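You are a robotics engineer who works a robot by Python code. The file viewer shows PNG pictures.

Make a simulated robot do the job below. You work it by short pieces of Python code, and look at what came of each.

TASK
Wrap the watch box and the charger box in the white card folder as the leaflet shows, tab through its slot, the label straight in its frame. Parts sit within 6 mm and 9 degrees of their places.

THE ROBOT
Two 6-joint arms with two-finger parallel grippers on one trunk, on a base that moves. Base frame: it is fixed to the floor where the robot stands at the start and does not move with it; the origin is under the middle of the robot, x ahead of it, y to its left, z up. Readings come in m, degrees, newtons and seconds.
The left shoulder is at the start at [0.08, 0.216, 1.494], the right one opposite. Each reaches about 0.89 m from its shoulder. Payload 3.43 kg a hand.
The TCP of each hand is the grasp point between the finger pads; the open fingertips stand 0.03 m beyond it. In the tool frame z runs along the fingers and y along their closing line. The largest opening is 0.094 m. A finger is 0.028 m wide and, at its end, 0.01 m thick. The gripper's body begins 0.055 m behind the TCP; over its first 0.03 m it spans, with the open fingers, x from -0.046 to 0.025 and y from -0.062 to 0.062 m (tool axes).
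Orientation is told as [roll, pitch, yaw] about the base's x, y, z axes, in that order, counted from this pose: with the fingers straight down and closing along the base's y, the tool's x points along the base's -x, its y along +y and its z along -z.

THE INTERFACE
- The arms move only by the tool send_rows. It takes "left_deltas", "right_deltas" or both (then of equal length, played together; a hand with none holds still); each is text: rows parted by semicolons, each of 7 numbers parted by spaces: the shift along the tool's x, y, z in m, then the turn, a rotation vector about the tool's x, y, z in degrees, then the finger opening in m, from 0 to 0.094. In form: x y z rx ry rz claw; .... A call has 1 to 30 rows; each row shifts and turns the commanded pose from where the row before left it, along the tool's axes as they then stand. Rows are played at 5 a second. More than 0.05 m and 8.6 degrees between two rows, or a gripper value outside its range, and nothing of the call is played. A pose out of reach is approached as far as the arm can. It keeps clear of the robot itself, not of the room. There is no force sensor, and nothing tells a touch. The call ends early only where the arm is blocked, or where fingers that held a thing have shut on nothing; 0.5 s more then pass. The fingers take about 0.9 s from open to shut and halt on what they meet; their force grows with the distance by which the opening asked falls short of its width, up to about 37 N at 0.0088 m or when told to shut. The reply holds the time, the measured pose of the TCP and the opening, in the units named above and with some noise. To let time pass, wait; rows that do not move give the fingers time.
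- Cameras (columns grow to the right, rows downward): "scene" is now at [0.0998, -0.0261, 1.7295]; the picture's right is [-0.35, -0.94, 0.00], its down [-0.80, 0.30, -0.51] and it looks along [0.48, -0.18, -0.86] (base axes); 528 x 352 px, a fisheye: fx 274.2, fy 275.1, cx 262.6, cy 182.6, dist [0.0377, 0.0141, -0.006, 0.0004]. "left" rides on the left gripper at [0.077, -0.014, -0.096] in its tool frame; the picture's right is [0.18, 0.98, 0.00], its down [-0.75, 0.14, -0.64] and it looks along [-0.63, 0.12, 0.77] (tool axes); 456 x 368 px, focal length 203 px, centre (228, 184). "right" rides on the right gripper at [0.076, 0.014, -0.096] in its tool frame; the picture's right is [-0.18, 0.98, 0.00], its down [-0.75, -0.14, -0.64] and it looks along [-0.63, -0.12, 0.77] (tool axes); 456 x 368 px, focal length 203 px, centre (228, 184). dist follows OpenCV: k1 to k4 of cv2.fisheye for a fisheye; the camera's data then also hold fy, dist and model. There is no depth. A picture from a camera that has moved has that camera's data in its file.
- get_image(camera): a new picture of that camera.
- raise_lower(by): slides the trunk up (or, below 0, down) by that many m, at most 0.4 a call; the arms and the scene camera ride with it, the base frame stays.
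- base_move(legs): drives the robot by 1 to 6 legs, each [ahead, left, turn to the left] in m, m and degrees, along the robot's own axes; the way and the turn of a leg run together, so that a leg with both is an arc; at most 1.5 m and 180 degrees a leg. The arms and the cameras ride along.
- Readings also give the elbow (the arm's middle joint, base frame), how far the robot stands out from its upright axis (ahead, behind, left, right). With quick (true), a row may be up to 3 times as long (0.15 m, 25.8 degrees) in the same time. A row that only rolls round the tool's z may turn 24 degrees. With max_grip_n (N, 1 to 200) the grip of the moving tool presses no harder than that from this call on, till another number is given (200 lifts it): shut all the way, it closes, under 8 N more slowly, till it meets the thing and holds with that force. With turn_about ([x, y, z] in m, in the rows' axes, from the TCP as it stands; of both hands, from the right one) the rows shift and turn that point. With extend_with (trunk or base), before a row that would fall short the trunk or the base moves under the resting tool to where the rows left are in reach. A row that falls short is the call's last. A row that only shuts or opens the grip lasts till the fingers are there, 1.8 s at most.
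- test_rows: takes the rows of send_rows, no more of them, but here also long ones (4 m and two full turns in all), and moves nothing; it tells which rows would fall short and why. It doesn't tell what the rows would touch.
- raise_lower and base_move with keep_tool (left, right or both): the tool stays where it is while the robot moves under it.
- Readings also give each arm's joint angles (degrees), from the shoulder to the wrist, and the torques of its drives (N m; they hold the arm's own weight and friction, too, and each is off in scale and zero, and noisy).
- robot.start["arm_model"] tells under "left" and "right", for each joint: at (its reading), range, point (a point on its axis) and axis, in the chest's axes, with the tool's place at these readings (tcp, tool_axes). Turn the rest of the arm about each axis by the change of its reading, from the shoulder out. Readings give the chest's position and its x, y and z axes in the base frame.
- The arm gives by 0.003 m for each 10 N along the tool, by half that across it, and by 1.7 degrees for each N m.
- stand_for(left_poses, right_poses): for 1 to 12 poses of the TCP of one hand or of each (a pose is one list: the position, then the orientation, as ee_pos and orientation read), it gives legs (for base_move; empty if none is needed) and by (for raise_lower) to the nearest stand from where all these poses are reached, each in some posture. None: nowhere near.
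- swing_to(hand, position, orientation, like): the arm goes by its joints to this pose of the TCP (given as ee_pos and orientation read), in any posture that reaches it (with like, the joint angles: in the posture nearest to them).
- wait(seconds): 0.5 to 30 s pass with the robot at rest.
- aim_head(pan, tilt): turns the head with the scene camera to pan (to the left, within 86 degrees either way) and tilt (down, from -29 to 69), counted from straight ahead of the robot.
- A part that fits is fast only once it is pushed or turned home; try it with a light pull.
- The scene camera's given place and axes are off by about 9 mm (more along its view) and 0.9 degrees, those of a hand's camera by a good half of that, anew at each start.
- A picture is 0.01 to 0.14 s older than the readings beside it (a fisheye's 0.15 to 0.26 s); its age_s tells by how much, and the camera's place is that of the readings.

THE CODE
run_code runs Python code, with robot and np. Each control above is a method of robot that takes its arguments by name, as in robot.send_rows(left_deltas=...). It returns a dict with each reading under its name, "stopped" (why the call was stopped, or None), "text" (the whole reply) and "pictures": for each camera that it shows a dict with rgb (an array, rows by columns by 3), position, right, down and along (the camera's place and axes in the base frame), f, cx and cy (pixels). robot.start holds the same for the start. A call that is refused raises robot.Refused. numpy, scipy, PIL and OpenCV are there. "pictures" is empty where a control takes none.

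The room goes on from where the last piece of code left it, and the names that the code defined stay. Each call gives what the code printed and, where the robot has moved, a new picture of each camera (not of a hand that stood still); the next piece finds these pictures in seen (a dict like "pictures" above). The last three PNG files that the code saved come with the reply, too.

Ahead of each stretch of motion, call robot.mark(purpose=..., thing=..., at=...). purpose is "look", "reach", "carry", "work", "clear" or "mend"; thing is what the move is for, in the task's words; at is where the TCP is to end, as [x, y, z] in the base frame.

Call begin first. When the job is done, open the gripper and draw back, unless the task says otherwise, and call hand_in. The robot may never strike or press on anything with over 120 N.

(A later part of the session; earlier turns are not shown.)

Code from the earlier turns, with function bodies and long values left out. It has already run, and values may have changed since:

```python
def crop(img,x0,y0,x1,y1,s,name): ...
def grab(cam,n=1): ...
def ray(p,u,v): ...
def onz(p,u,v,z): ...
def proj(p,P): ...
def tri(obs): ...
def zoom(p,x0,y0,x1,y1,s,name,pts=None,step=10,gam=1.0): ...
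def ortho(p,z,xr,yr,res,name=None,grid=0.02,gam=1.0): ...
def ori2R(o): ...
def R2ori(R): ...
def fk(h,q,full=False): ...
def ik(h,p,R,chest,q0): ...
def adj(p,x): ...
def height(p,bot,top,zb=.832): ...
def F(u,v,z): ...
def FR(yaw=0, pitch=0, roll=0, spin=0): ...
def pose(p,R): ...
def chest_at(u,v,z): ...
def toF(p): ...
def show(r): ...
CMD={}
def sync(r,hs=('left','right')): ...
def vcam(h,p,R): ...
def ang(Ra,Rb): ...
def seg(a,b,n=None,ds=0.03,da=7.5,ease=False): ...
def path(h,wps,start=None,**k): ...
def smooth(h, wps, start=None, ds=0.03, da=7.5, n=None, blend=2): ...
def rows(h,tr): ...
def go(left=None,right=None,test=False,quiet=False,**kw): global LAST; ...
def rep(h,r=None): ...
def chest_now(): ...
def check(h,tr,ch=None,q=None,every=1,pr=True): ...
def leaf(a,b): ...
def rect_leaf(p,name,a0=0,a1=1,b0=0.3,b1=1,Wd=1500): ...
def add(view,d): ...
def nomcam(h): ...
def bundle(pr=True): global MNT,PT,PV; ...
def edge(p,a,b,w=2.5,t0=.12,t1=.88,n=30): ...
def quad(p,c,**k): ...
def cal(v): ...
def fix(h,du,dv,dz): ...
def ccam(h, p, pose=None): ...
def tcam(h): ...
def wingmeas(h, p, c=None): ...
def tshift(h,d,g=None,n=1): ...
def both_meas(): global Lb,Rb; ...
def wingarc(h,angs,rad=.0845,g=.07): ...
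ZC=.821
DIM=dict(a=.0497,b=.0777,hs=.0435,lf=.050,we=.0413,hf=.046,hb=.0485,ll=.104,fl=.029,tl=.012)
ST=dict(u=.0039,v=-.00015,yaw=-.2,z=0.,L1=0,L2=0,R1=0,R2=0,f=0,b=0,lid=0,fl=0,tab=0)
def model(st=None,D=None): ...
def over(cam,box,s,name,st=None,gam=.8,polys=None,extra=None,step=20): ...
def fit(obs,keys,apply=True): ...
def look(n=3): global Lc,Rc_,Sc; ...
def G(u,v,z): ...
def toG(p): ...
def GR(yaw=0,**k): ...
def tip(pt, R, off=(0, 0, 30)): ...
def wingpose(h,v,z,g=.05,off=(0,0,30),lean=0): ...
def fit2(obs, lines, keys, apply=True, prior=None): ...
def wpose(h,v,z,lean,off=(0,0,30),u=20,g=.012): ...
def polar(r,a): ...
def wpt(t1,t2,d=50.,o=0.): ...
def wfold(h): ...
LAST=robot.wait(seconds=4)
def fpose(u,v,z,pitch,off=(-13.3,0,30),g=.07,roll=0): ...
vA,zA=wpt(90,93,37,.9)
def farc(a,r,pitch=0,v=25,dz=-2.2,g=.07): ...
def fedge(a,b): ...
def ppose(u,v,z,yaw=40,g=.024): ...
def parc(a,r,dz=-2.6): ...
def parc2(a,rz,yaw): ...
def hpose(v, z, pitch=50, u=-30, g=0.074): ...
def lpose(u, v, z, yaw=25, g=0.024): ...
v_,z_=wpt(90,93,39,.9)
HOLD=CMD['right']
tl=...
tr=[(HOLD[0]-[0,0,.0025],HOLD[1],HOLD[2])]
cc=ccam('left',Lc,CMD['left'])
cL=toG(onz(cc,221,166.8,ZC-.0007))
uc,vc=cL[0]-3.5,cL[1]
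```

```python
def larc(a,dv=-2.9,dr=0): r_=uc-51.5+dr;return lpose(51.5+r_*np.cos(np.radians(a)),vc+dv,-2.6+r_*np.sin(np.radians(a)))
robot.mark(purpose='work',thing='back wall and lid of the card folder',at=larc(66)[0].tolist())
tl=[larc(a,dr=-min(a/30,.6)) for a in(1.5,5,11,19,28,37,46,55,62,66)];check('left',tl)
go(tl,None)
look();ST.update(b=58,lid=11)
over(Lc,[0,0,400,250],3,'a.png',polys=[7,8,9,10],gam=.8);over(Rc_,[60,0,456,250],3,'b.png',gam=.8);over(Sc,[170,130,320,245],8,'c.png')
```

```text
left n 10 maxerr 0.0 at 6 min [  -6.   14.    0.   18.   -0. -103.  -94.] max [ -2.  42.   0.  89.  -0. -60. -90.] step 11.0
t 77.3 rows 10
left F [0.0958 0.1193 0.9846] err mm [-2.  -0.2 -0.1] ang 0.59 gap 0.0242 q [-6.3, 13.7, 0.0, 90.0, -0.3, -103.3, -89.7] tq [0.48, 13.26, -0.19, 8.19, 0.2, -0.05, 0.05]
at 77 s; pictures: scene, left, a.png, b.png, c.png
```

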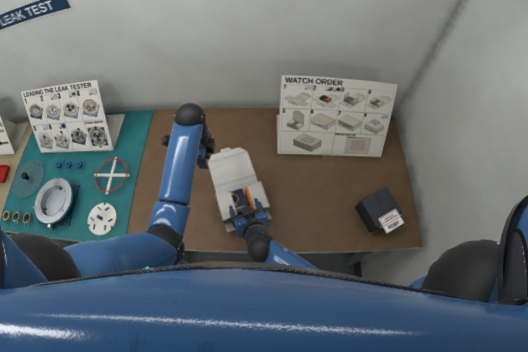

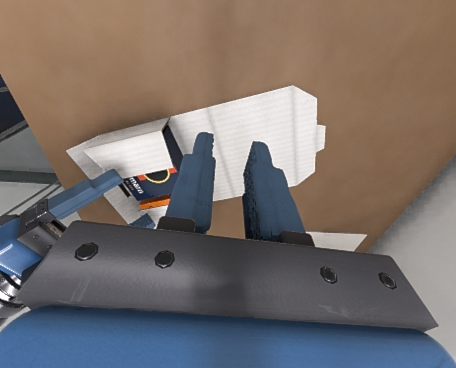

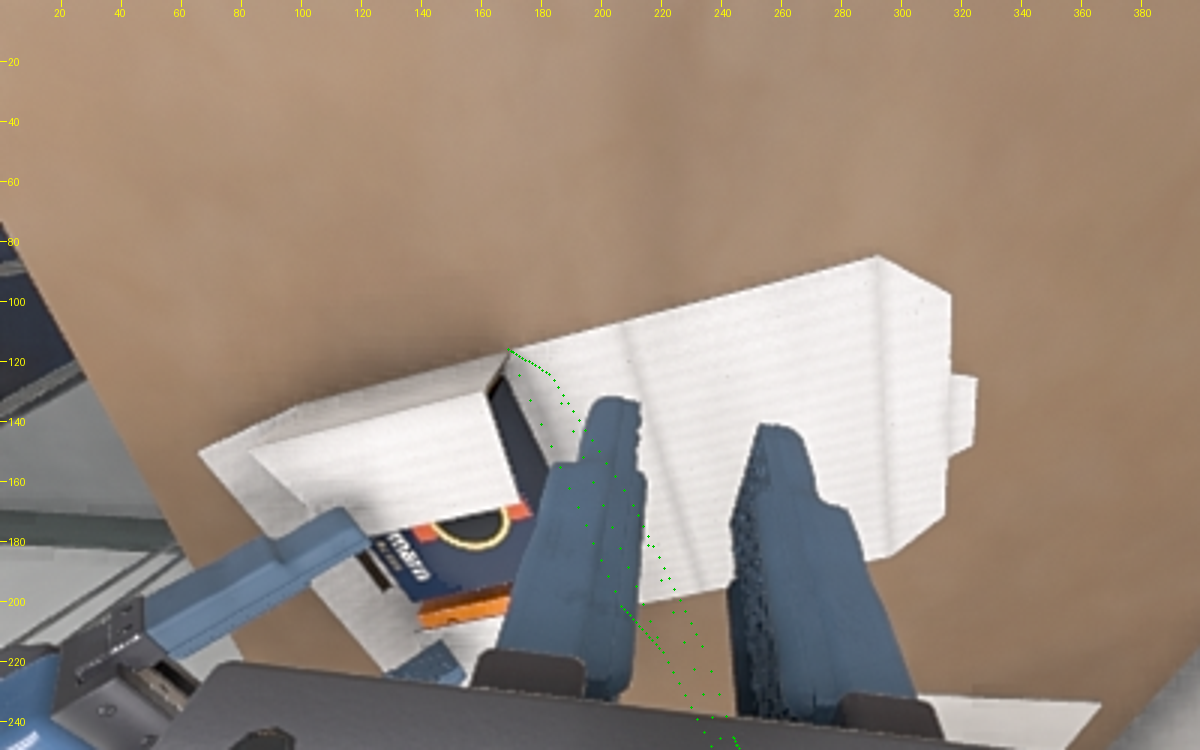

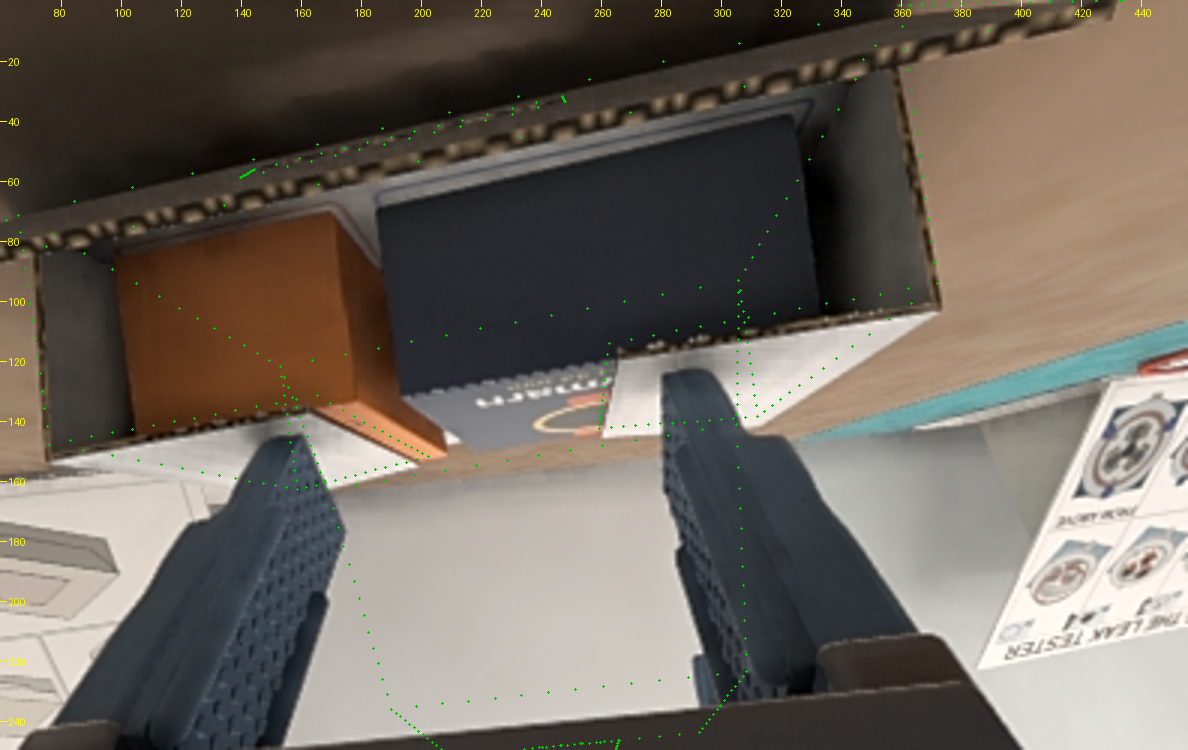

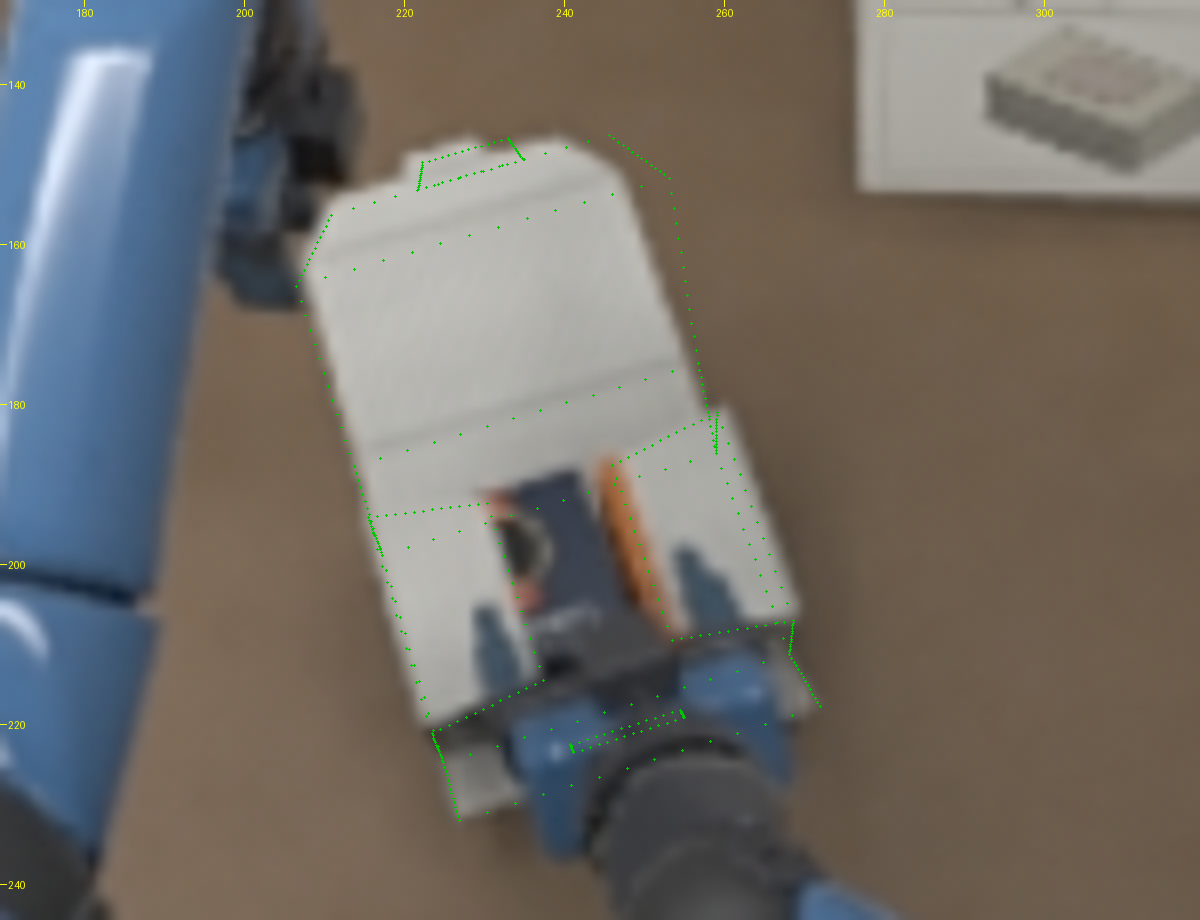

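```python
ST.update(b=0,lid=0);DIM.update(ll=.1045,fl=.029,tl=.0125)
fit([(Lc,{'flapcL':(292,84.5),'flapeL':(316.3,97.5),'flapeR':(314.3,171),'flapcR':(296,185),'bBL':(169,115.7),'tab1L':(325.3,125.6),'tab1R':(323.7,147.7),'tab0L':(315.8,124),'tab0R':(314.8,152.3),'lidcL':(207,106.5)})],['u','v','yaw'])
def tpose(u,z,g,pitch=26,v=0): return fpose(u,v,z,pitch,off=(13.3,0,30),g=g)
ut=49.7+48.5+104.5+29+4.5
robot.mark(purpose='mend',thing='tab of the card folder',at=tpose(ut,-1.5,.056)[0].tolist())
tl=smooth('left',[tpose(ut-5,30,.056),tpose(ut,7,.056)],da=8.2,blend=1.5);check('left',tl);go(tl+[tpose(ut+2,-3,.056)],None,test=True)
go(tl,[(HOLD[0]+[0,0,.0005],HOLD[1],HOLD[2])])
look()
over(Lc,[100,60,380,220],5,'a.png',polys=[8,9,10],gam=.8)
```

```text
{'u': 0.0024, 'v': -0.0002, 'yaw': 18.4622} res [-0.1  0.4  0.7 -0.2 -0.1  0.4 -0.5  0.1 -0.1  0.   0.4 -0.4  0.4  0.1  0.2  0.5  0.2 -0.2 -1.3  0. ]
left n 16 maxerr 0.0 at 10 min [ -14.   14.    0.   35.  -19. -102.  -86.] max [ -6.  31.   0.  88.   2. -46.  43.] step 11.0
every row is in reach
t 81.1 rows 16
left F [0.2269 0.0752 0.8614] err mm [1.6 1.  0.6] ang 0.28 gap 0.0562 q [-14.1, 31.2, 0.0, 35.9, -19.2, -46.4, 43.5] tq [0.83, 17.41, -0.09, 7.69, -0.02, 0.34, 0.02]
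right F [-0.0389 -0.0139  0.8947] err mm [-0.8  3.   4.1] ang 0.46 gap 0.0741 q [-52.3, -13.5, 0.0, 90.4, -41.8, -39.6, 57.6] tq [0.48, 2.2, 0.51, 2.97, 0.24, -0.3, 0.11]
at 81 s; pictures: scene, left, a.png
```

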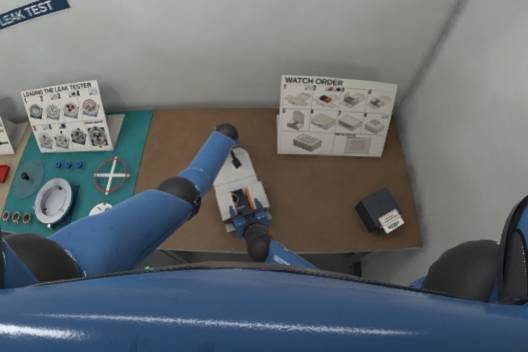

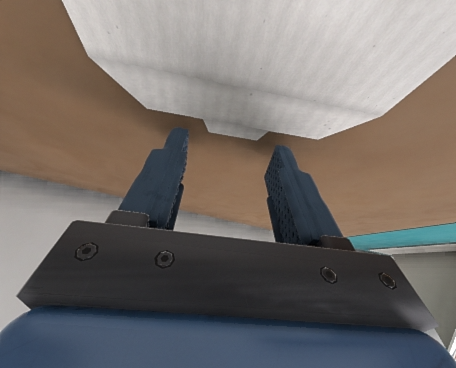

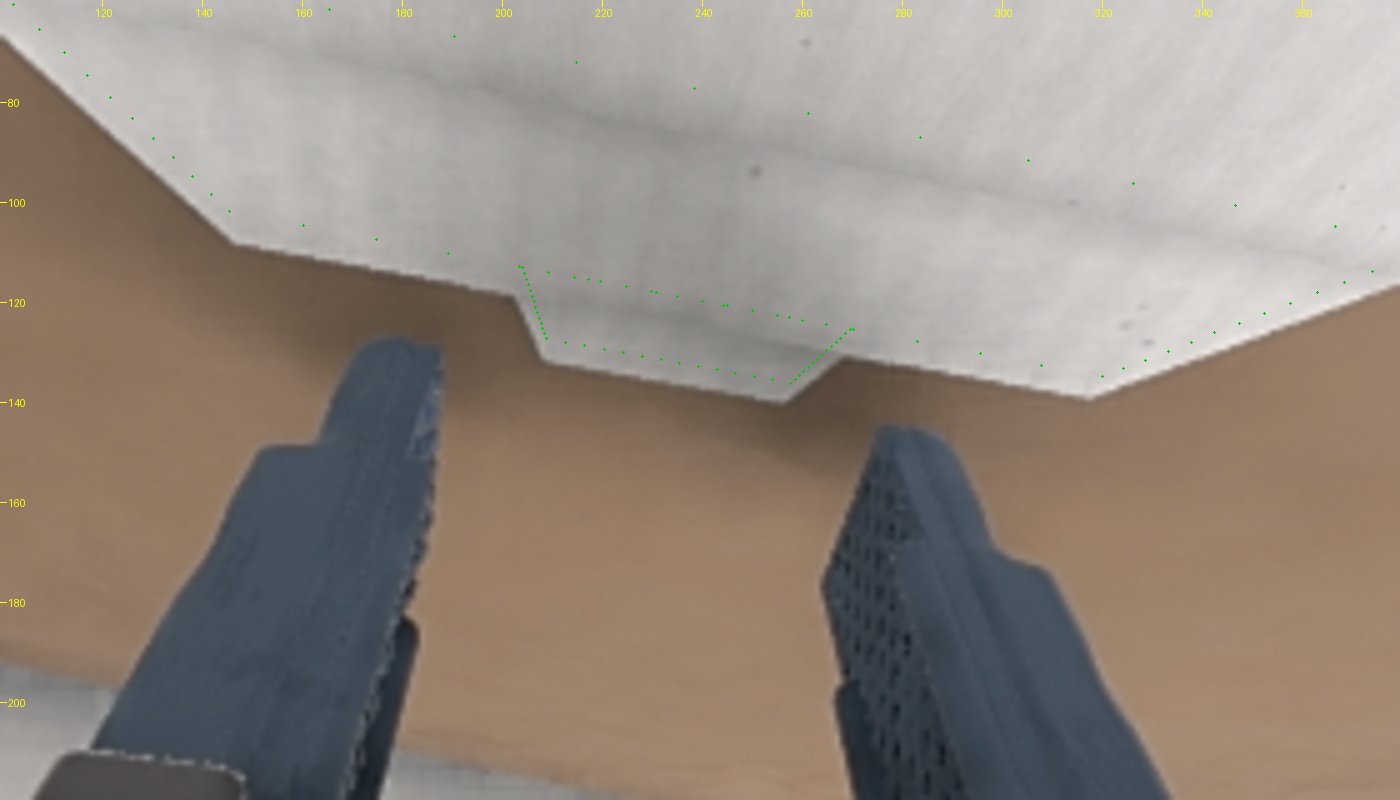

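```python
ob={'flapeR':(146,108.2),'flapeL':(317.7,139.3),'tab0R':(202.3,118.6),'tab0L':(268.4,130.6),'tab1R':(207.8,131.5),'tab1L':(256,140.2),'flapcR':(87,55.5),'flapcL':(382,115.3)}
fit([(Lc,ob)],['u','v','z'],False)
cc=ccam('left',Lc,CMD['left'])
fit([(cc,ob)],['u','v','z'],False)
for z in(0,.002):
    print({k:toG(onz(cc,*v,ZC+z)).round(1)[:2].tolist() for k,v in ob.items()})
over(Sc,[170,130,320,245],8,'c.png')
```

```text
{'u': 0.0056, 'v': 0.0009, 'z': 0.0017} res [-0.2 -0.1 -0.3  0.6  1.   0.1 -0.6  0.1  0.2  0.9  0.1  0.7  0.3 -1.8 -0.5  0.4]
{'u': 0.0033, 'v': 0.0013, 'z': -0.0008} res [-0.3  0.1 -0.2  0.4  0.9  0.2 -0.6 -0.   0.2  0.9  0.1  0.7  0.2 -1.3 -0.4 -0.2]
{'flapeR': [232.0, -54.8], 'flapeL': [231.7, 56.9], 'tab0R': [232.1, -20.7], 'tab0L': [232.0, 22.5], 'tab1R': [243.6, -16.3], 'tab1L': [243.8, 17.7], 'flapcR': [204.2, -76.4], 'flapcL': [203.4, 78.3]}
{'flapeR': [229.8, -53.9], 'flapeL': [229.4, 55.3], 'tab0R': [229.9, -20.5], 'tab0L': [229.8, 21.7], 'tab1R': [241.1, -16.2], 'tab1L': [241.3, 17.0], 'flapcR': [202.5, -75.1], 'flapcL': [201.8, 76.2]}
at 81 s; pictures: c.png
```

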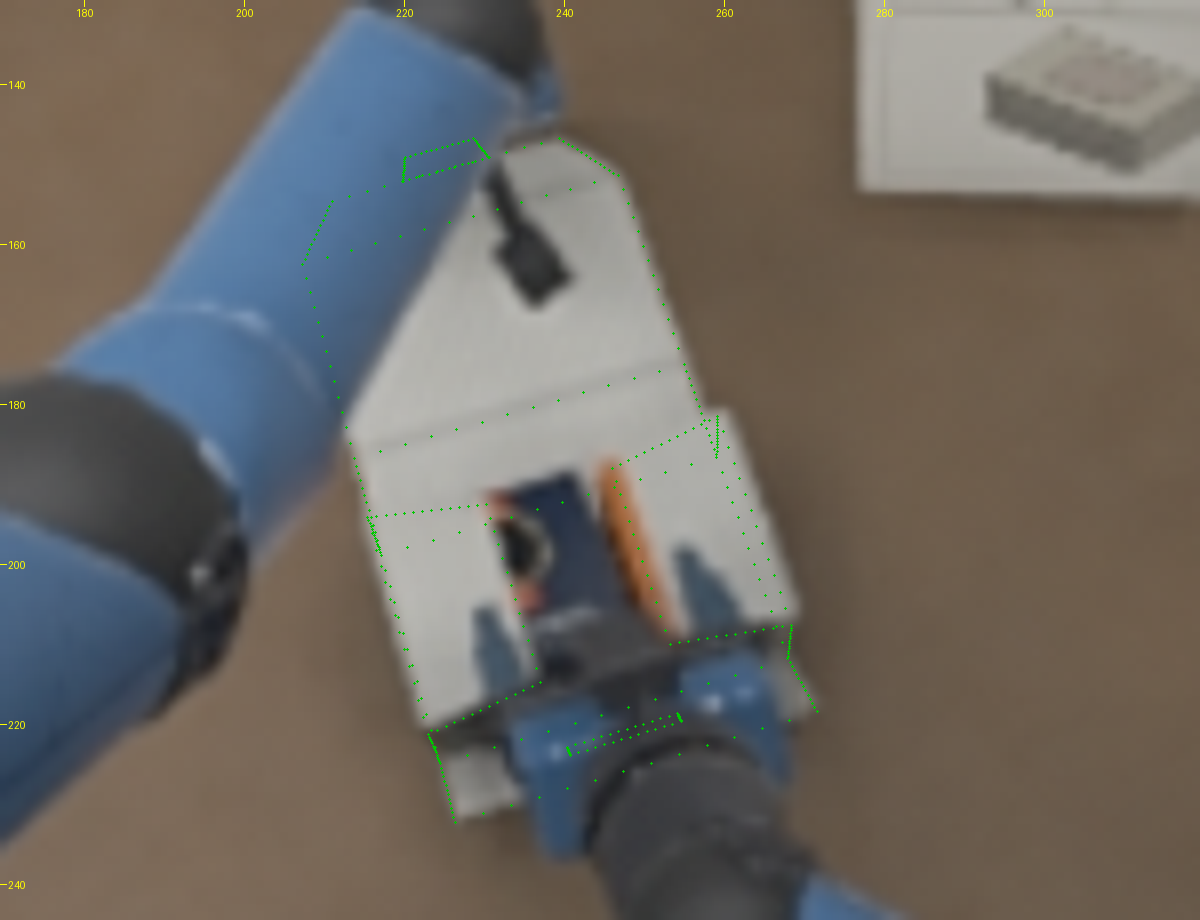

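```python
ut=238.;vt=1.1
go([tpose(ut,1,.052,v=vt),tpose(ut,-3.5,.052,v=vt),tpose(ut,-3.5,.028,v=vt)],None,max_grip_n=9)
look()
over(Lc,[150,80,330,180],7,'a.png',polys=[],gam=.8)
```

```text
t 83.4 rows 3
left F [0.2282 0.0768 0.8535] err mm [1.5 0.9 3.2] ang 0.33 gap 0.0383 q [-14.0, 33.7, 0.0, 29.4, -20.8, -42.6, 45.5] tq [-0.15, 15.13, -0.21, 4.7, 0.53, 0.11, 0.05]
at 83 s; pictures: scene, left, a.png
```

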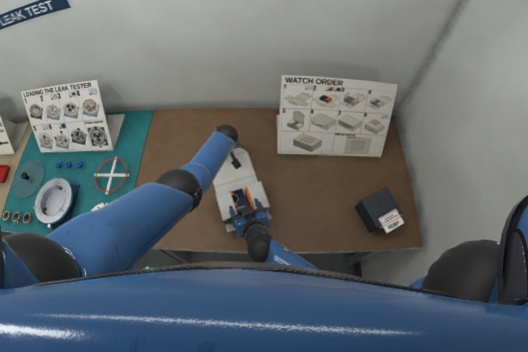

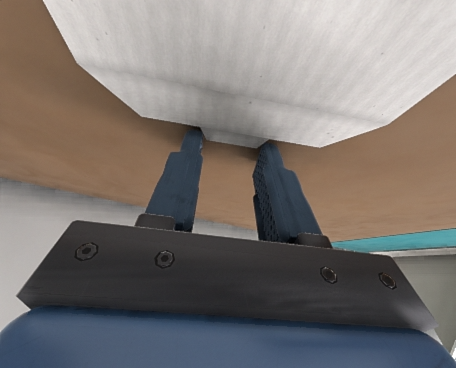

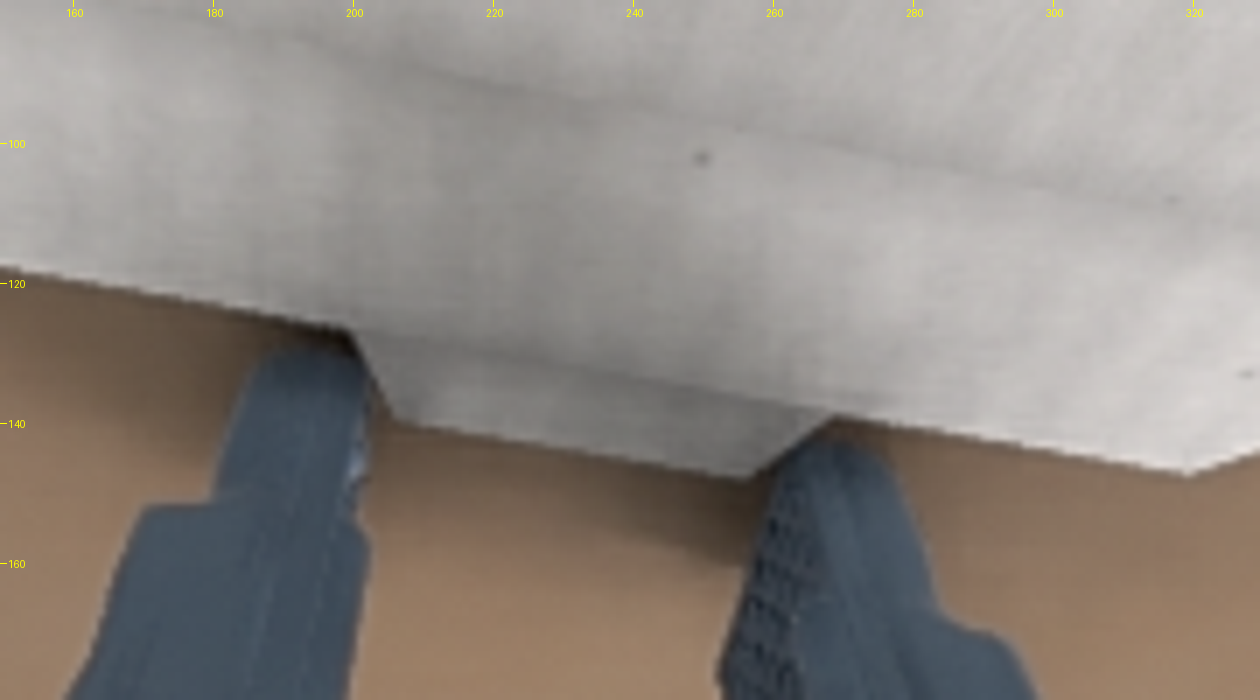

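```python
def tarc(a,pitch=26,g=.028): r_=186.5-min(a*.06,2.5);return tpose(51.5+r_*np.cos(np.radians(a)),-1.2+r_*np.sin(np.radians(a)),g,pitch=pitch,v=vt)
robot.mark(purpose='work',thing='back wall and lid of the card folder',at=tarc(85)[0].tolist())
go([tarc(a) for a in(1,4,10,18,25)],None)
look();ST.update(b=17,lid=10)
over(Lc,[60,0,420,220],3,'a.png',polys=[7,8,9,10],gam=.8)
```

```text
STOPPED time: 85.2
left_ee_pos: [0.811, 0.188, 0.921]
left_orientation: [0.0, -26.2, 31.7]
left_finger_gap: 0.0291
left_joint angles: [-14.8, 22.2, 0.0, 62.1, -15.9, -62.8, 38.1]
left_joint torques: [0.48, 15.98, -0.23, 8.0, -0.18, 0.52, 0.09]
left_elbow: [0.4208, 0.1507, 1.1667]
right_ee_pos: [0.5875, 0.0488, 0.8934]
right_orientation: [0.2, -50.4, 31.6]
right_finger_gap: 0.0742
right_joint angles: [-52.3, -13.6, 0.0, 90.5, -41.9, -39.6, 57.6]
right_joint torques: [0.73, 4.74, 0.04, 5.63, -0.14, 0.17, 0.03]
right_elbow: [0.3247, -0.3109, 1.1325]
left joints allow a turn about the tool's z of: [210.0, -130.0]
trunk travel left (down, up): [-0.825, 0.015]
robot x, y, heading: [0.2182, -0.0725, 13.1]
stands out: [0.665, 0.388, 0.367, 0.367]
chest position: [0.2213, -0.0715, 1.4936]
chest axes: [[0.9745, 0.2246, -0.0002], [-0.2246, 0.9745, 0.0], [0.0002, 0.0001, 1.0]]
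head pan, tilt: [0.0, 64.9]
stopped in row 5 (left hand): the held thing left the tool; the commanded pose is now the measured one
t 85.2 rows 5
left F [0.2124 0.0717 0.921 ] err mm [ 3.7  1.8 -9.8] ang 0.36 gap 0.0291 q [-14.8, 22.2, 0.0, 62.1, -15.9, -62.8, 38.1] tq [0.48, 15.98, -0.23, 8.0, -0.18, 0.52, 0.09]
at 85 s; pictures: scene, left, a.png
```

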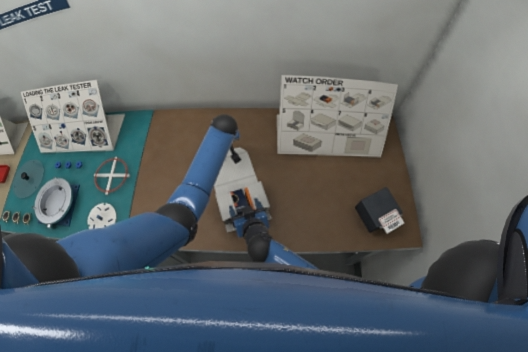

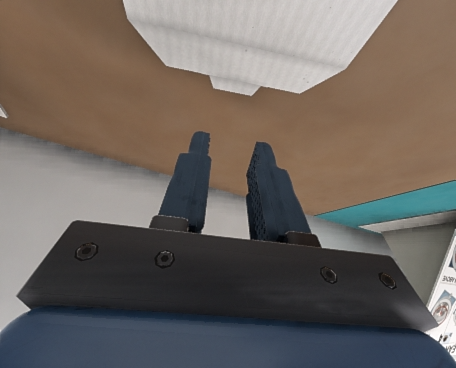

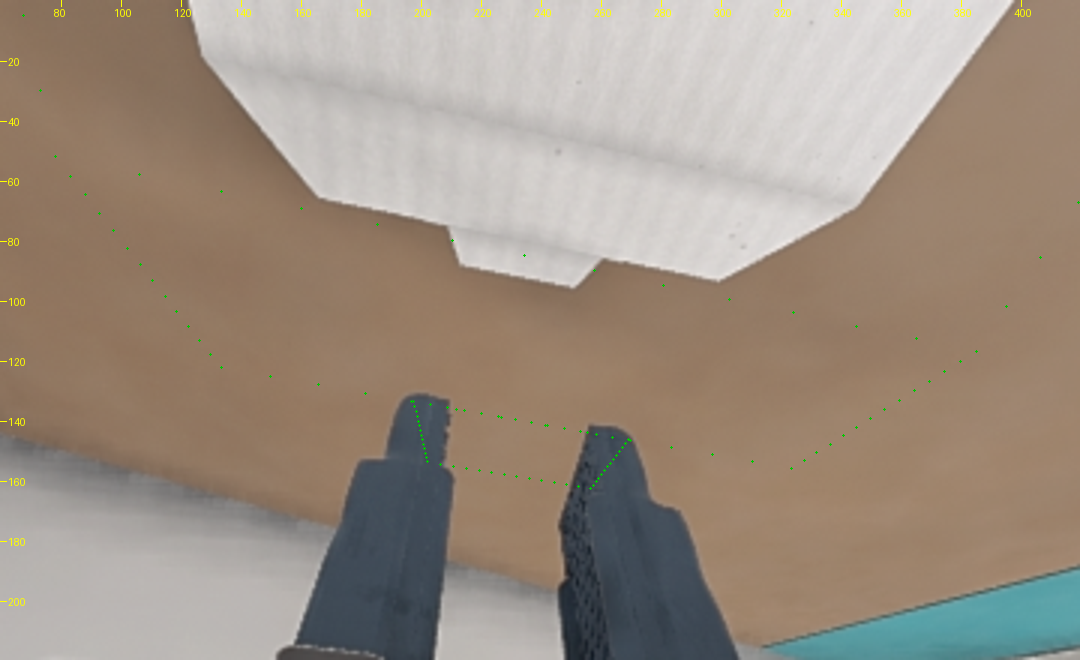

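```python
sync(LAST);CMD['left']=(CMD['left'][0],CMD['left'][1],.029);CMD['right']=(CMD['right'][0],CMD['right'][1],.074)
print(toG(CMD['right'][0]+CMD['right'][1]@[.0133,0,.03]))
ob={'flapeR':(165.3,65.3),'flapeL':(298.7,93.3),'tab0R':(208.3,74.8),'tab0L':(260,85.3),'tab1R':(212.3,87.8),'tab1L':(250.3,95.5),'flapcR':(126.5,18.3),'flapcL':(345,68.3)}
DIM.update(fl=.0283,tl=.012,ll=.1052)
ST.update(b=5,lid=0)
fit([(Lc,ob)],['u','v','b'],False)
fit([(Lc,ob)],['b'])
over(Rc_,[100,60,400,250],4,'b.png',gam=.8,polys=[7,8,9,10]);over(Sc,[170,130,320,245],8,'c.png')
```

```text
[-26.6513  -0.5573  43.0296]
{'u': 0.0053, 'v': 0.0001, 'b': 0.0082} res [-0.6 -0.3  0.3  0.5  0.7 -0.3 -0.4  0.1  0.1 -0.   0.6  0.2  0.2 -0.9 -0.8  0.9]
{'b': 1.0827} res [-1.1 -0.7  3.   0.8  1.3 -0.5  1.4  0.2  0.8  0.3  2.1  0.8 -1.3 -3.3  3.4  0.1]
at 85 s; pictures: b.png, c.png
```

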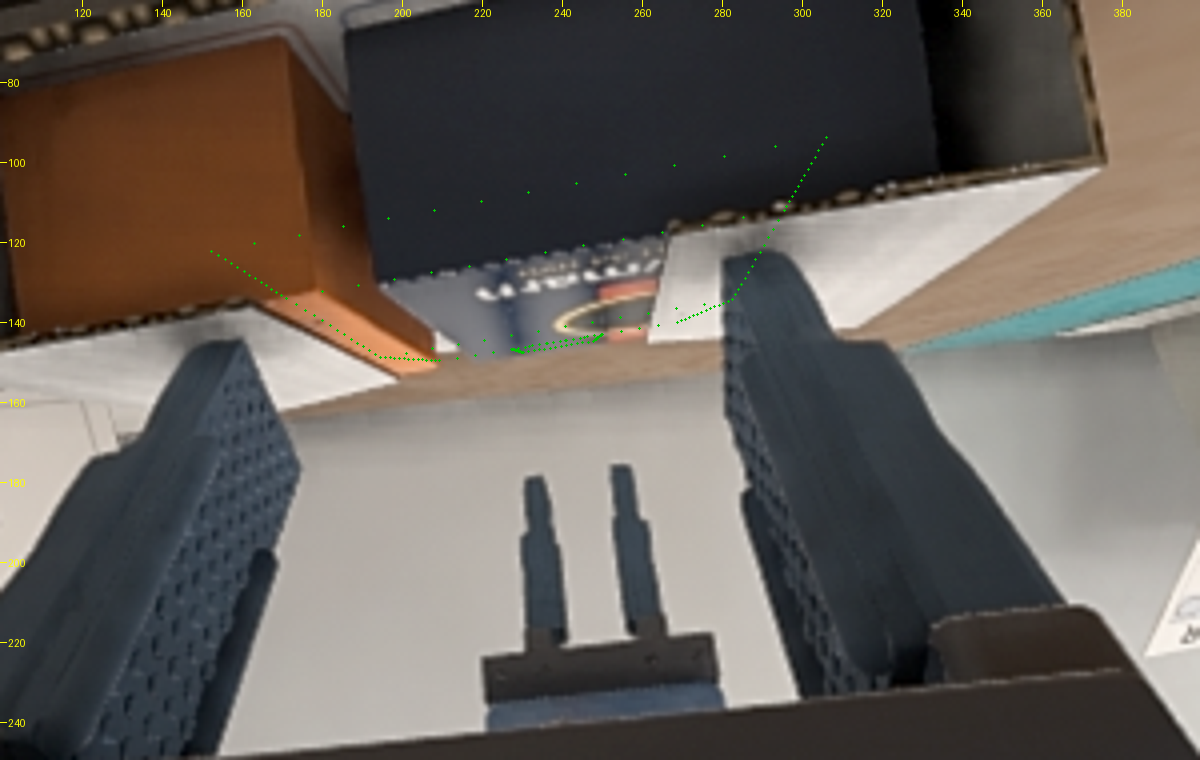

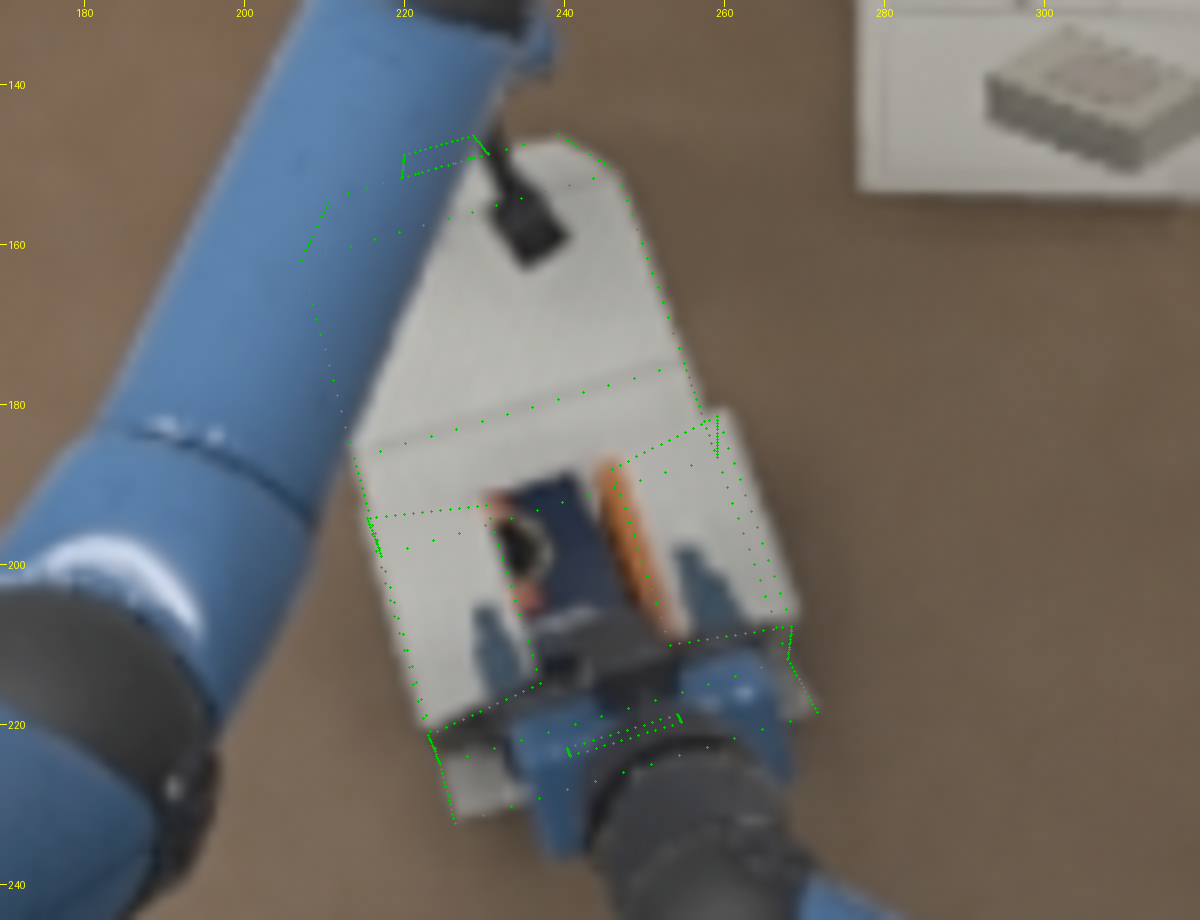

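```python
ST.update(b=0)
pl_=tpose(ut,-2,.05,pitch=0,v=vt)
print(robot.stand_for(left_poses=[pose(*pl_[:2])],right_poses=[pose(*CMD['right'][:2])])['text'])
print(robot.test_rows(left_deltas=rows('left',[pl_]))['text'])
ch=chest_now()
for dz in(.08,.1,.12,.14):
    c2=(ch[0]-[0,0,dz],ch[1])
    print(dz,[np.round(x,0) for x in ik('left',pl_[0],pl_[1],c2,[0,50,0,30,0,-70,30])],[np.round(x,0) for x in ik('right',*CMD['right'][:2],c2,LAST['right_joint angles'])],[np.round(x,0) for x in ik('left',*tarc(75,35)[:2],c2,[0,30,0,90,0,-70,30])])
```

```text
legs: [[0.075, 0.075, 0.0], [0.0, 0.0, -15.0]]
by: -0.2
left hand would fall short: row 1 (row 1: the arm is stretched; short by 0.033 m and 12.0 degrees; the last pose is in reach with the trunk moved by -0.2 m; with extend_with the robot looks for a place from which the rows are in reach)
0.08 [array([ -8.,  53.,   0.,  12.,  -0., -64.,  27.]), np.float64(3.0)] [array([-52., -16.,   0., 107., -33., -51.,  45.]), np.float64(0.0)] [array([-29.,   6.,   0., 116., -25., -96.,  38.]), np.float64(0.0)]
0.1 [array([ -8.,  48.,   0.,  27.,  -0., -74.,  27.]), np.float64(0.0)] [array([-52., -16.,   0., 111., -32., -54.,  43.]), np.float64(0.0)] [array([ -29.,    8.,    0.,  119.,  -25., -100.,   37.]), np.float64(0.0)]
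0.12 [array([ -8.,  44.,   0.,  37.,  -0., -81.,  27.]), np.float64(0.0)] [array([-52., -16.,   0., 115., -30., -57.,  41.]), np.float64(0.0)] [array([ -29.,    9.,    0.,  120.,  -25., -103.,   35.]), np.float64(0.0)]
0.14 [array([ -8.,  43.,   0.,  43.,  -0., -86.,  27.]), np.float64(0.0)] [array([-52., -16.,   0., 118., -29., -60.,  39.]), np.float64(0.0)] [array([ -29.,   11.,    0.,  122.,  -26., -106.,   34.]), np.float64(0.0)]
at 85 s; pictures: scene
```

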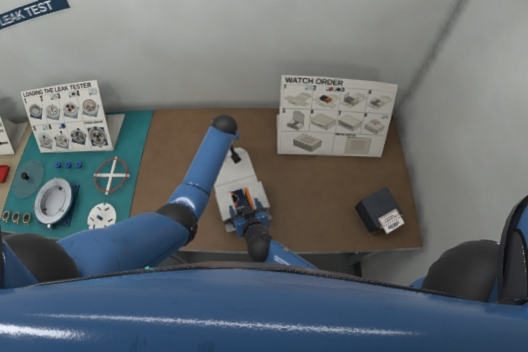

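```python
robot.mark(purpose='mend',thing='tab of the card folder',at=pl_[0].tolist())
LAST=robot.raise_lower(by=-0.10,keep_tool='both');print(LAST['stopped'],LAST['chest position']);rep('left');rep('right')
sync(LAST)
tl=smooth('left',[tpose(ut+1,7,.052,pitch=0,v=.5)]);check('left',tl);go(tl+[tpose(ut+2,-3,.052,pitch=0)],None,test=True)
go(tl,[(CMD['right'][0]-[0,0,.002],CMD['right'][1],.074)])
look()
over(Lc,[100,40,380,200],5,'a.png',polys=[8,9,10],gam=.8)
```

```text
None [0.2207, -0.0717, 1.3945]
left F [0.2125 0.0716 0.9211] err mm [ 0.1 -0.   0.1] ang 0.0 gap 0.0291 q [-14.8, 21.3, 0.0, 81.5, -14.3, -80.7, 33.1] tq [0.59, 16.2, -0.09, 8.1, -0.15, 0.6, 0.1]
right F [-0.0374 -0.0156  0.8942] err mm [-0.9 -1.6  0.8] ang 0.0 gap 0.0742 q [-52.3, -16.6, 0.0, 111.3, -31.7, -54.0, 43.0] tq [0.5, 4.49, 0.03, 6.45, -0.38, 0.46, 0.15]
left n 5 maxerr 0.0 at 0 min [-14.  23.   0.  30. -12. -83.  27.] max [ -8.  47.   0.  78.  -0. -76.  32.] step 16.0
every row is in reach
t 89.1 rows 5
left F [0.2424 0.08   0.8566] err mm [ 0.8 -0.2 -1.4] ang 0.33 gap 0.0519 q [-8.4, 46.7, 0.0, 29.9, -0.2, -76.5, 26.8] tq [0.35, 21.35, -0.22, 7.67, 0.16, -0.05, 0.09]
right F [-0.0378 -0.0142  0.8947] err mm [-0.4  1.4  2.5] ang 0.22 gap 0.0742 q [-52.4, -16.6, 0.0, 111.1, -32.0, -53.6, 43.3] tq [0.54, 3.26, 0.61, 4.83, 0.02, 0.12, 0.13]
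at 89 s; pictures: scene, left, a.png
```

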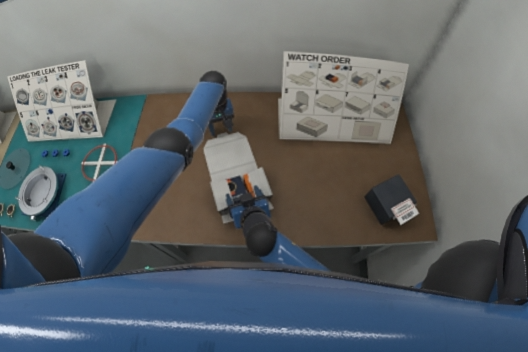

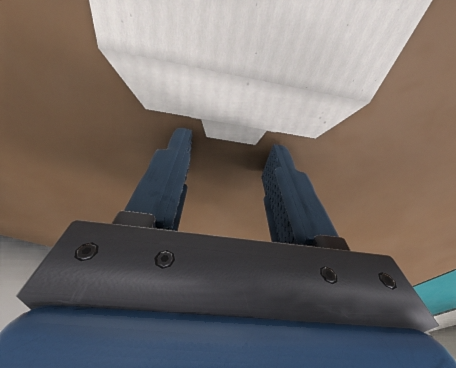

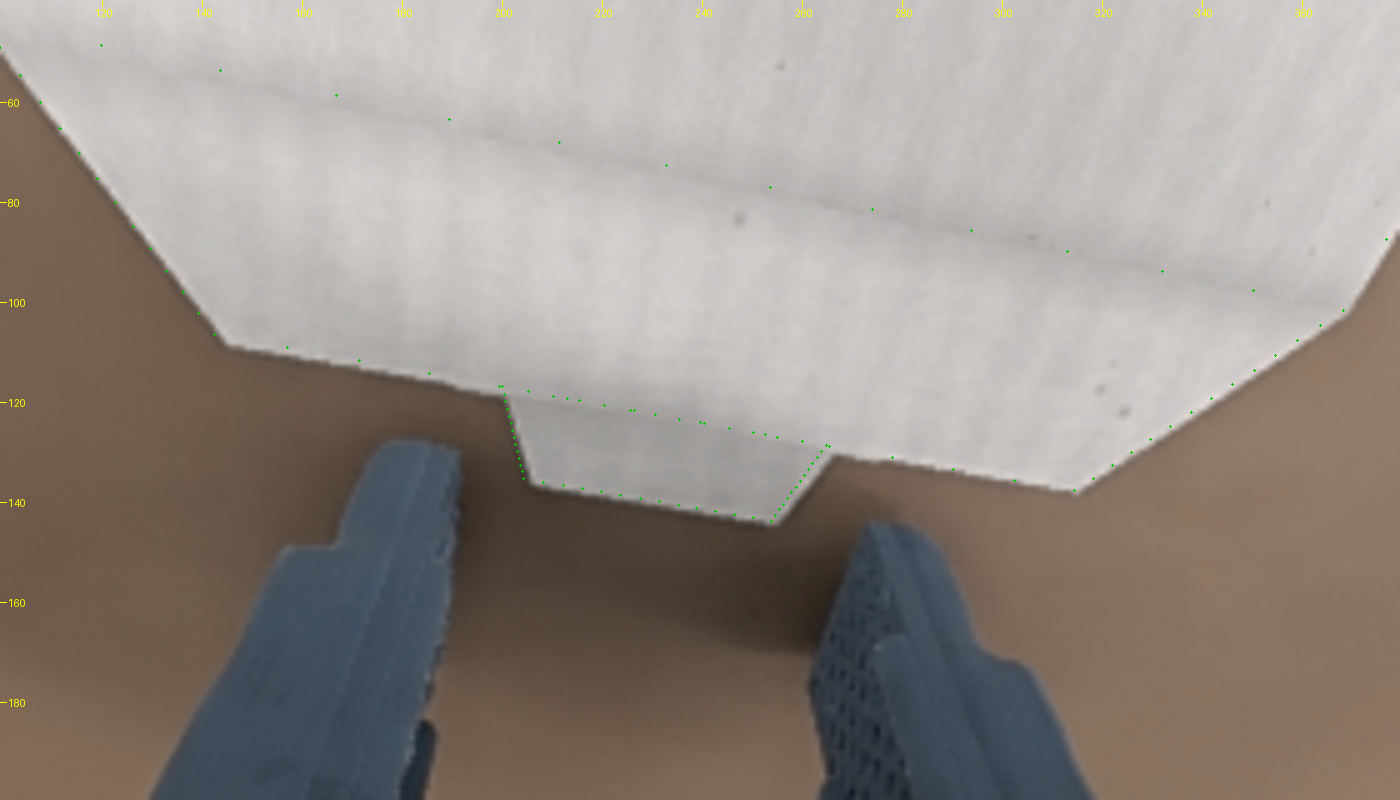

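```python
ob={'flapeR':(145,108.7),'flapeL':(315.3,138.2),'tab0R':(200.7,118.7),'tab0L':(266,130.2),'tab1R':(205.6,136.6),'tab1L':(254.8,144.6),'flapcR':(99,49.3),'flapcL':(369.5,102)}
cc=ccam('left',Lc,CMD['left']);s0=dict(ST)
fit([(cc,ob)],['u','v','z']);M=model();root=(M['tab0R']+M['tab0L'])/2;ST.update(s0);rt=toG(root);print(rt)
ut=rt[0]+3;vt=rt[1];zt_=rt[2]-1.5
go([tpose(ut,zt_+2,.05,0,vt),tpose(ut,zt_-1,.05,0,vt),tpose(ut,zt_-1,.031,0,vt)],None,max_grip_n=6)
look()
over(Lc,[150,80,330,180],7,'a.png',polys=[],gam=.8)
```

```text
{'u': 0.0038, 'v': 0.001, 'z': -0.0} res [-0.  -0.4 -0.3  1.2  1.1 -0.  -0.2  0.2  0.3  0.2  0.1  0.6  0.2 -2.8 -1.2  1.8]
[233.4222   0.6941  -0.0474]
t 91.2 rows 3
left F [0.2404 0.0797 0.8501] err mm [1.4 0.2 1.6] ang 0.33 gap 0.0391 q [-8.5, 48.0, 0.0, 25.7, 0.0, -73.7, 26.7] tq [-0.33, 17.15, -0.23, 5.11, 0.36, 0.06, 0.09]
at 91 s; pictures: scene, left, a.png
```

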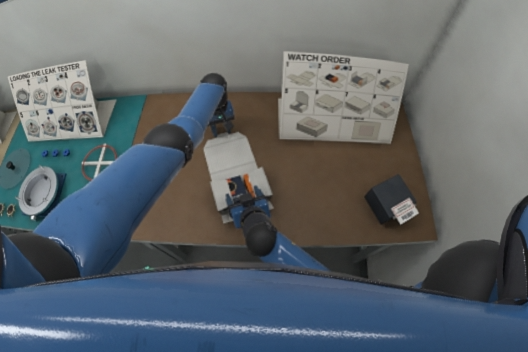

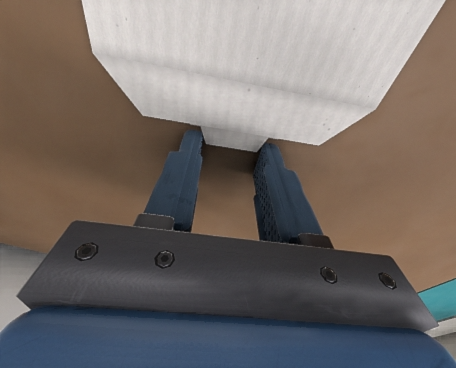

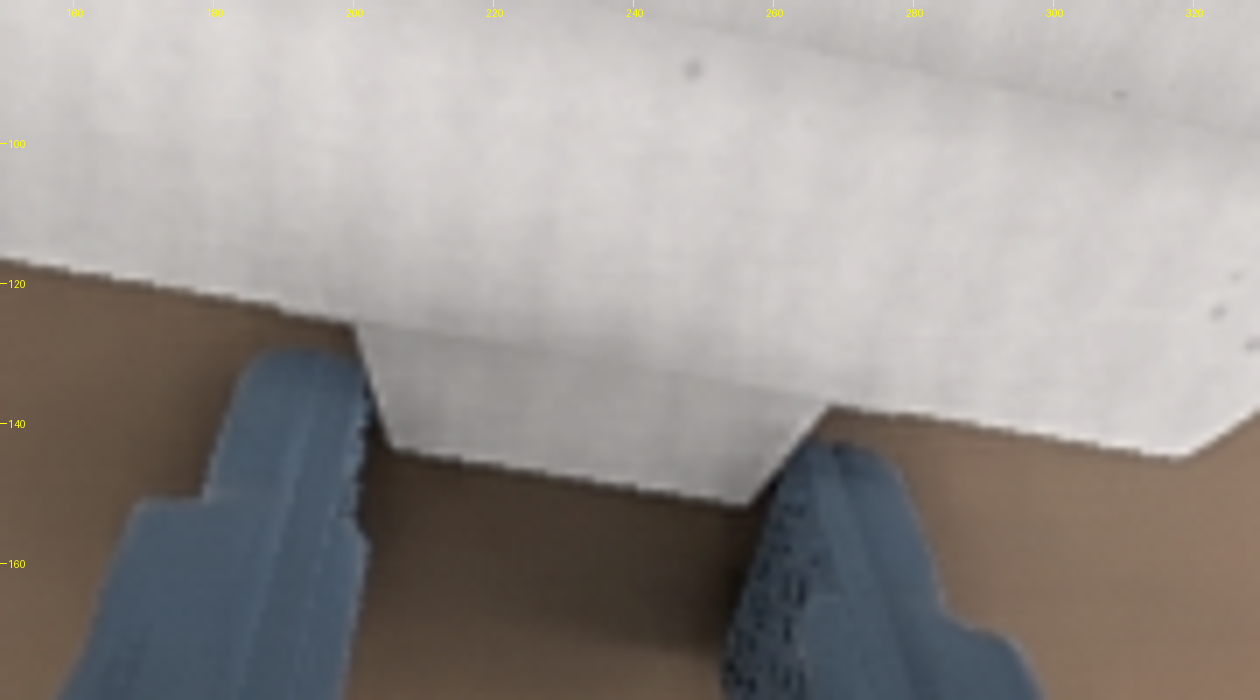

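```python
def tarc(a,pitch=0,g=.031): r_=ut-51.5-min(1+a*.085,3.3);return tpose(51.5+r_*np.cos(np.radians(a)),-1.8+r_*np.sin(np.radians(a)),g,pitch=pitch,v=vt)
robot.mark(purpose='work',thing='back wall and lid of the card folder',at=tarc(80,35)[0].tolist())
tl=[tarc(a) for a in(.7,3,7,13,20,26)];check('left',tl)
go(tl,None)
look();ST.update(b=17,lid=10)
over(Lc,[60,0,420,220],3,'a.png',polys=[7,8,9,10],gam=.8)
```

```text
left n 6 maxerr 0.0 at 0 min [ -9.  37.   0.  28.   0. -98.  27.] max [ -9.  47.   0.  60.   0. -75.  28.] step 8.0
t 92.8 rows 6
left F [0.2194 0.0733 0.9279] err mm [ 0.8  0.6 -1. ] ang 0.64 gap 0.0388 q [-9.5, 36.9, 0.0, 61.0, -0.2, -97.4, 27.8] tq [-0.93, 17.22, -0.1, 6.31, 0.78, -1.0, 0.09]
at 93 s; pictures: scene, left, a.png
```

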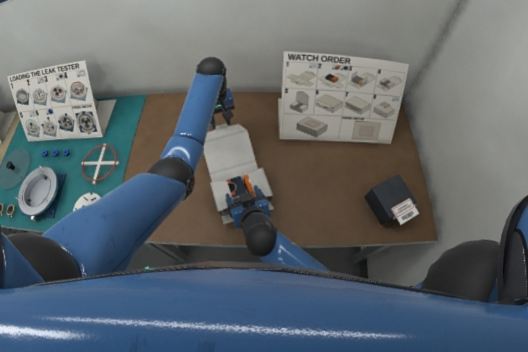

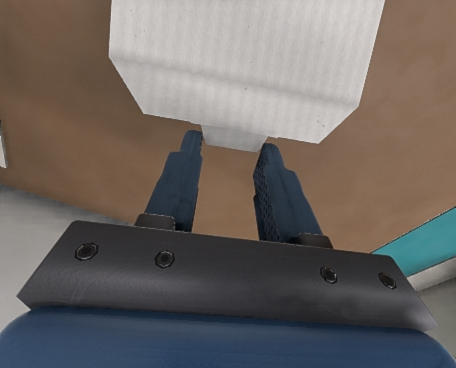

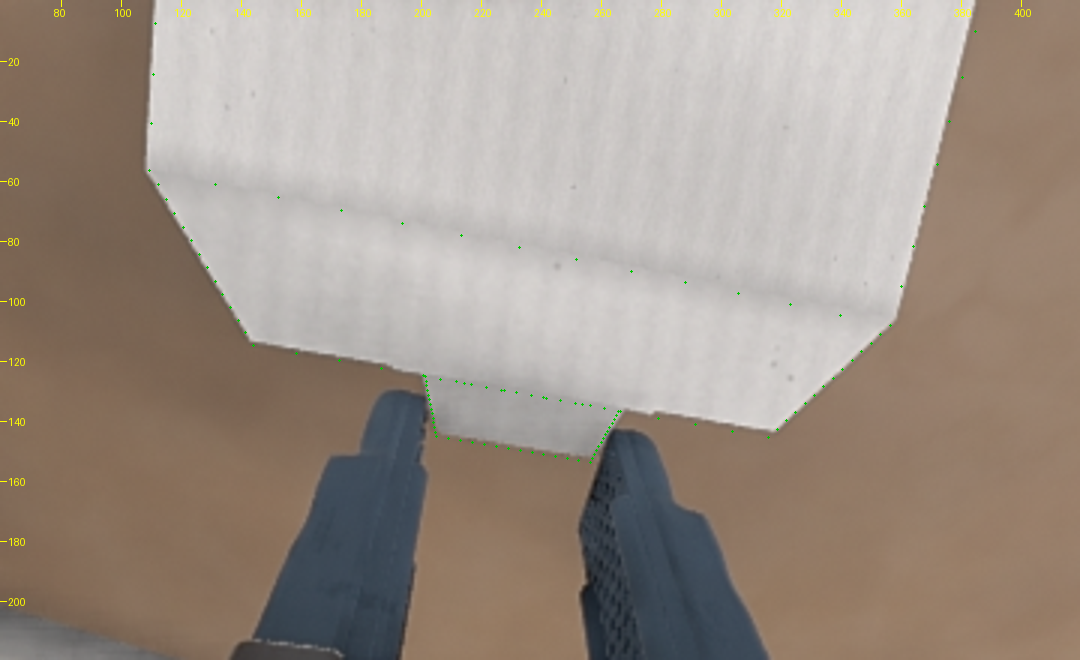

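```python
tl=[tarc(a,p) for a,p in[(31,3),(39,8),(47,13),(55,18),(63,23),(71,28),(78,32),(82,35)]];check('left',tl);go(tl,None,test=True)
go(tl,None)
look();ST.update(b=73,lid=12)
over(Lc,[60,0,420,220],3,'a.png',polys=[7,8,9,10],gam=.8);over(Rc_,[60,0,456,250],3,'b.png',gam=.8)
```

```text
left n 8 maxerr 0.0 at 6 min [ -31.    6.    0.   69.  -26. -105.   29.] max [ -10.   34.    0.  121.   -1. -100.   38.] step 12.0
every row is in reach
STOPPED time: 95.6
left_ee_pos: [0.6811, 0.1084, 1.0302]
left_orientation: [-0.1, -35.1, 31.3]
left_finger_gap: 0.0294
left_joint angles: [-31.1, 5.5, 0.0, 121.6, -26.2, -101.1, 38.2]
left_joint torques: [0.42, 10.12, -0.12, 7.21, -0.14, 0.47, 0.04]
left_elbow: [0.3164, 0.1335, 1.0387]
right_ee_pos: [0.5858, 0.0479, 0.8942]
right_orientation: [0.4, -50.7, 31.5]
right_finger_gap: 0.0742
right_joint angles: [-52.4, -16.6, 0.0, 111.1, -32.1, -53.5, 43.4]
right_joint torques: [0.35, 4.67, 0.15, 6.78, -0.15, 0.3, 0.01]
right_elbow: [0.3215, -0.3268, 1.0348]
left joints allow a turn about the tool's z of: [210.0, -130.0]
trunk travel left (down, up): [-0.726, 0.114]
robot x, y, heading: [0.2181, -0.0725, 13.1]
stands out: [0.524, 0.388, 0.367, 0.367]
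chest position: [0.2206, -0.0725, 1.3949]
chest axes: [[0.9745, 0.2246, -0.0002], [-0.2246, 0.9745, 0.0], [0.0001, 0.0001, 1.0]]
head pan, tilt: [0.0, 64.9]
stopped in row 8 (left hand): the held thing left the tool; the commanded pose is now the measured one
t 95.6 rows 8
left F [0.068  0.0232 1.0302] err mm [-1.   0.4 -1.1] ang 0.21 gap 0.0294 q [-31.1, 5.5, 0.0, 121.6, -26.2, -101.1, 38.2] tq [0.42, 10.12, -0.12, 7.21, -0.14, 0.47, 0.04]
at 96 s; pictures: scene, left, a.png, b.png
```

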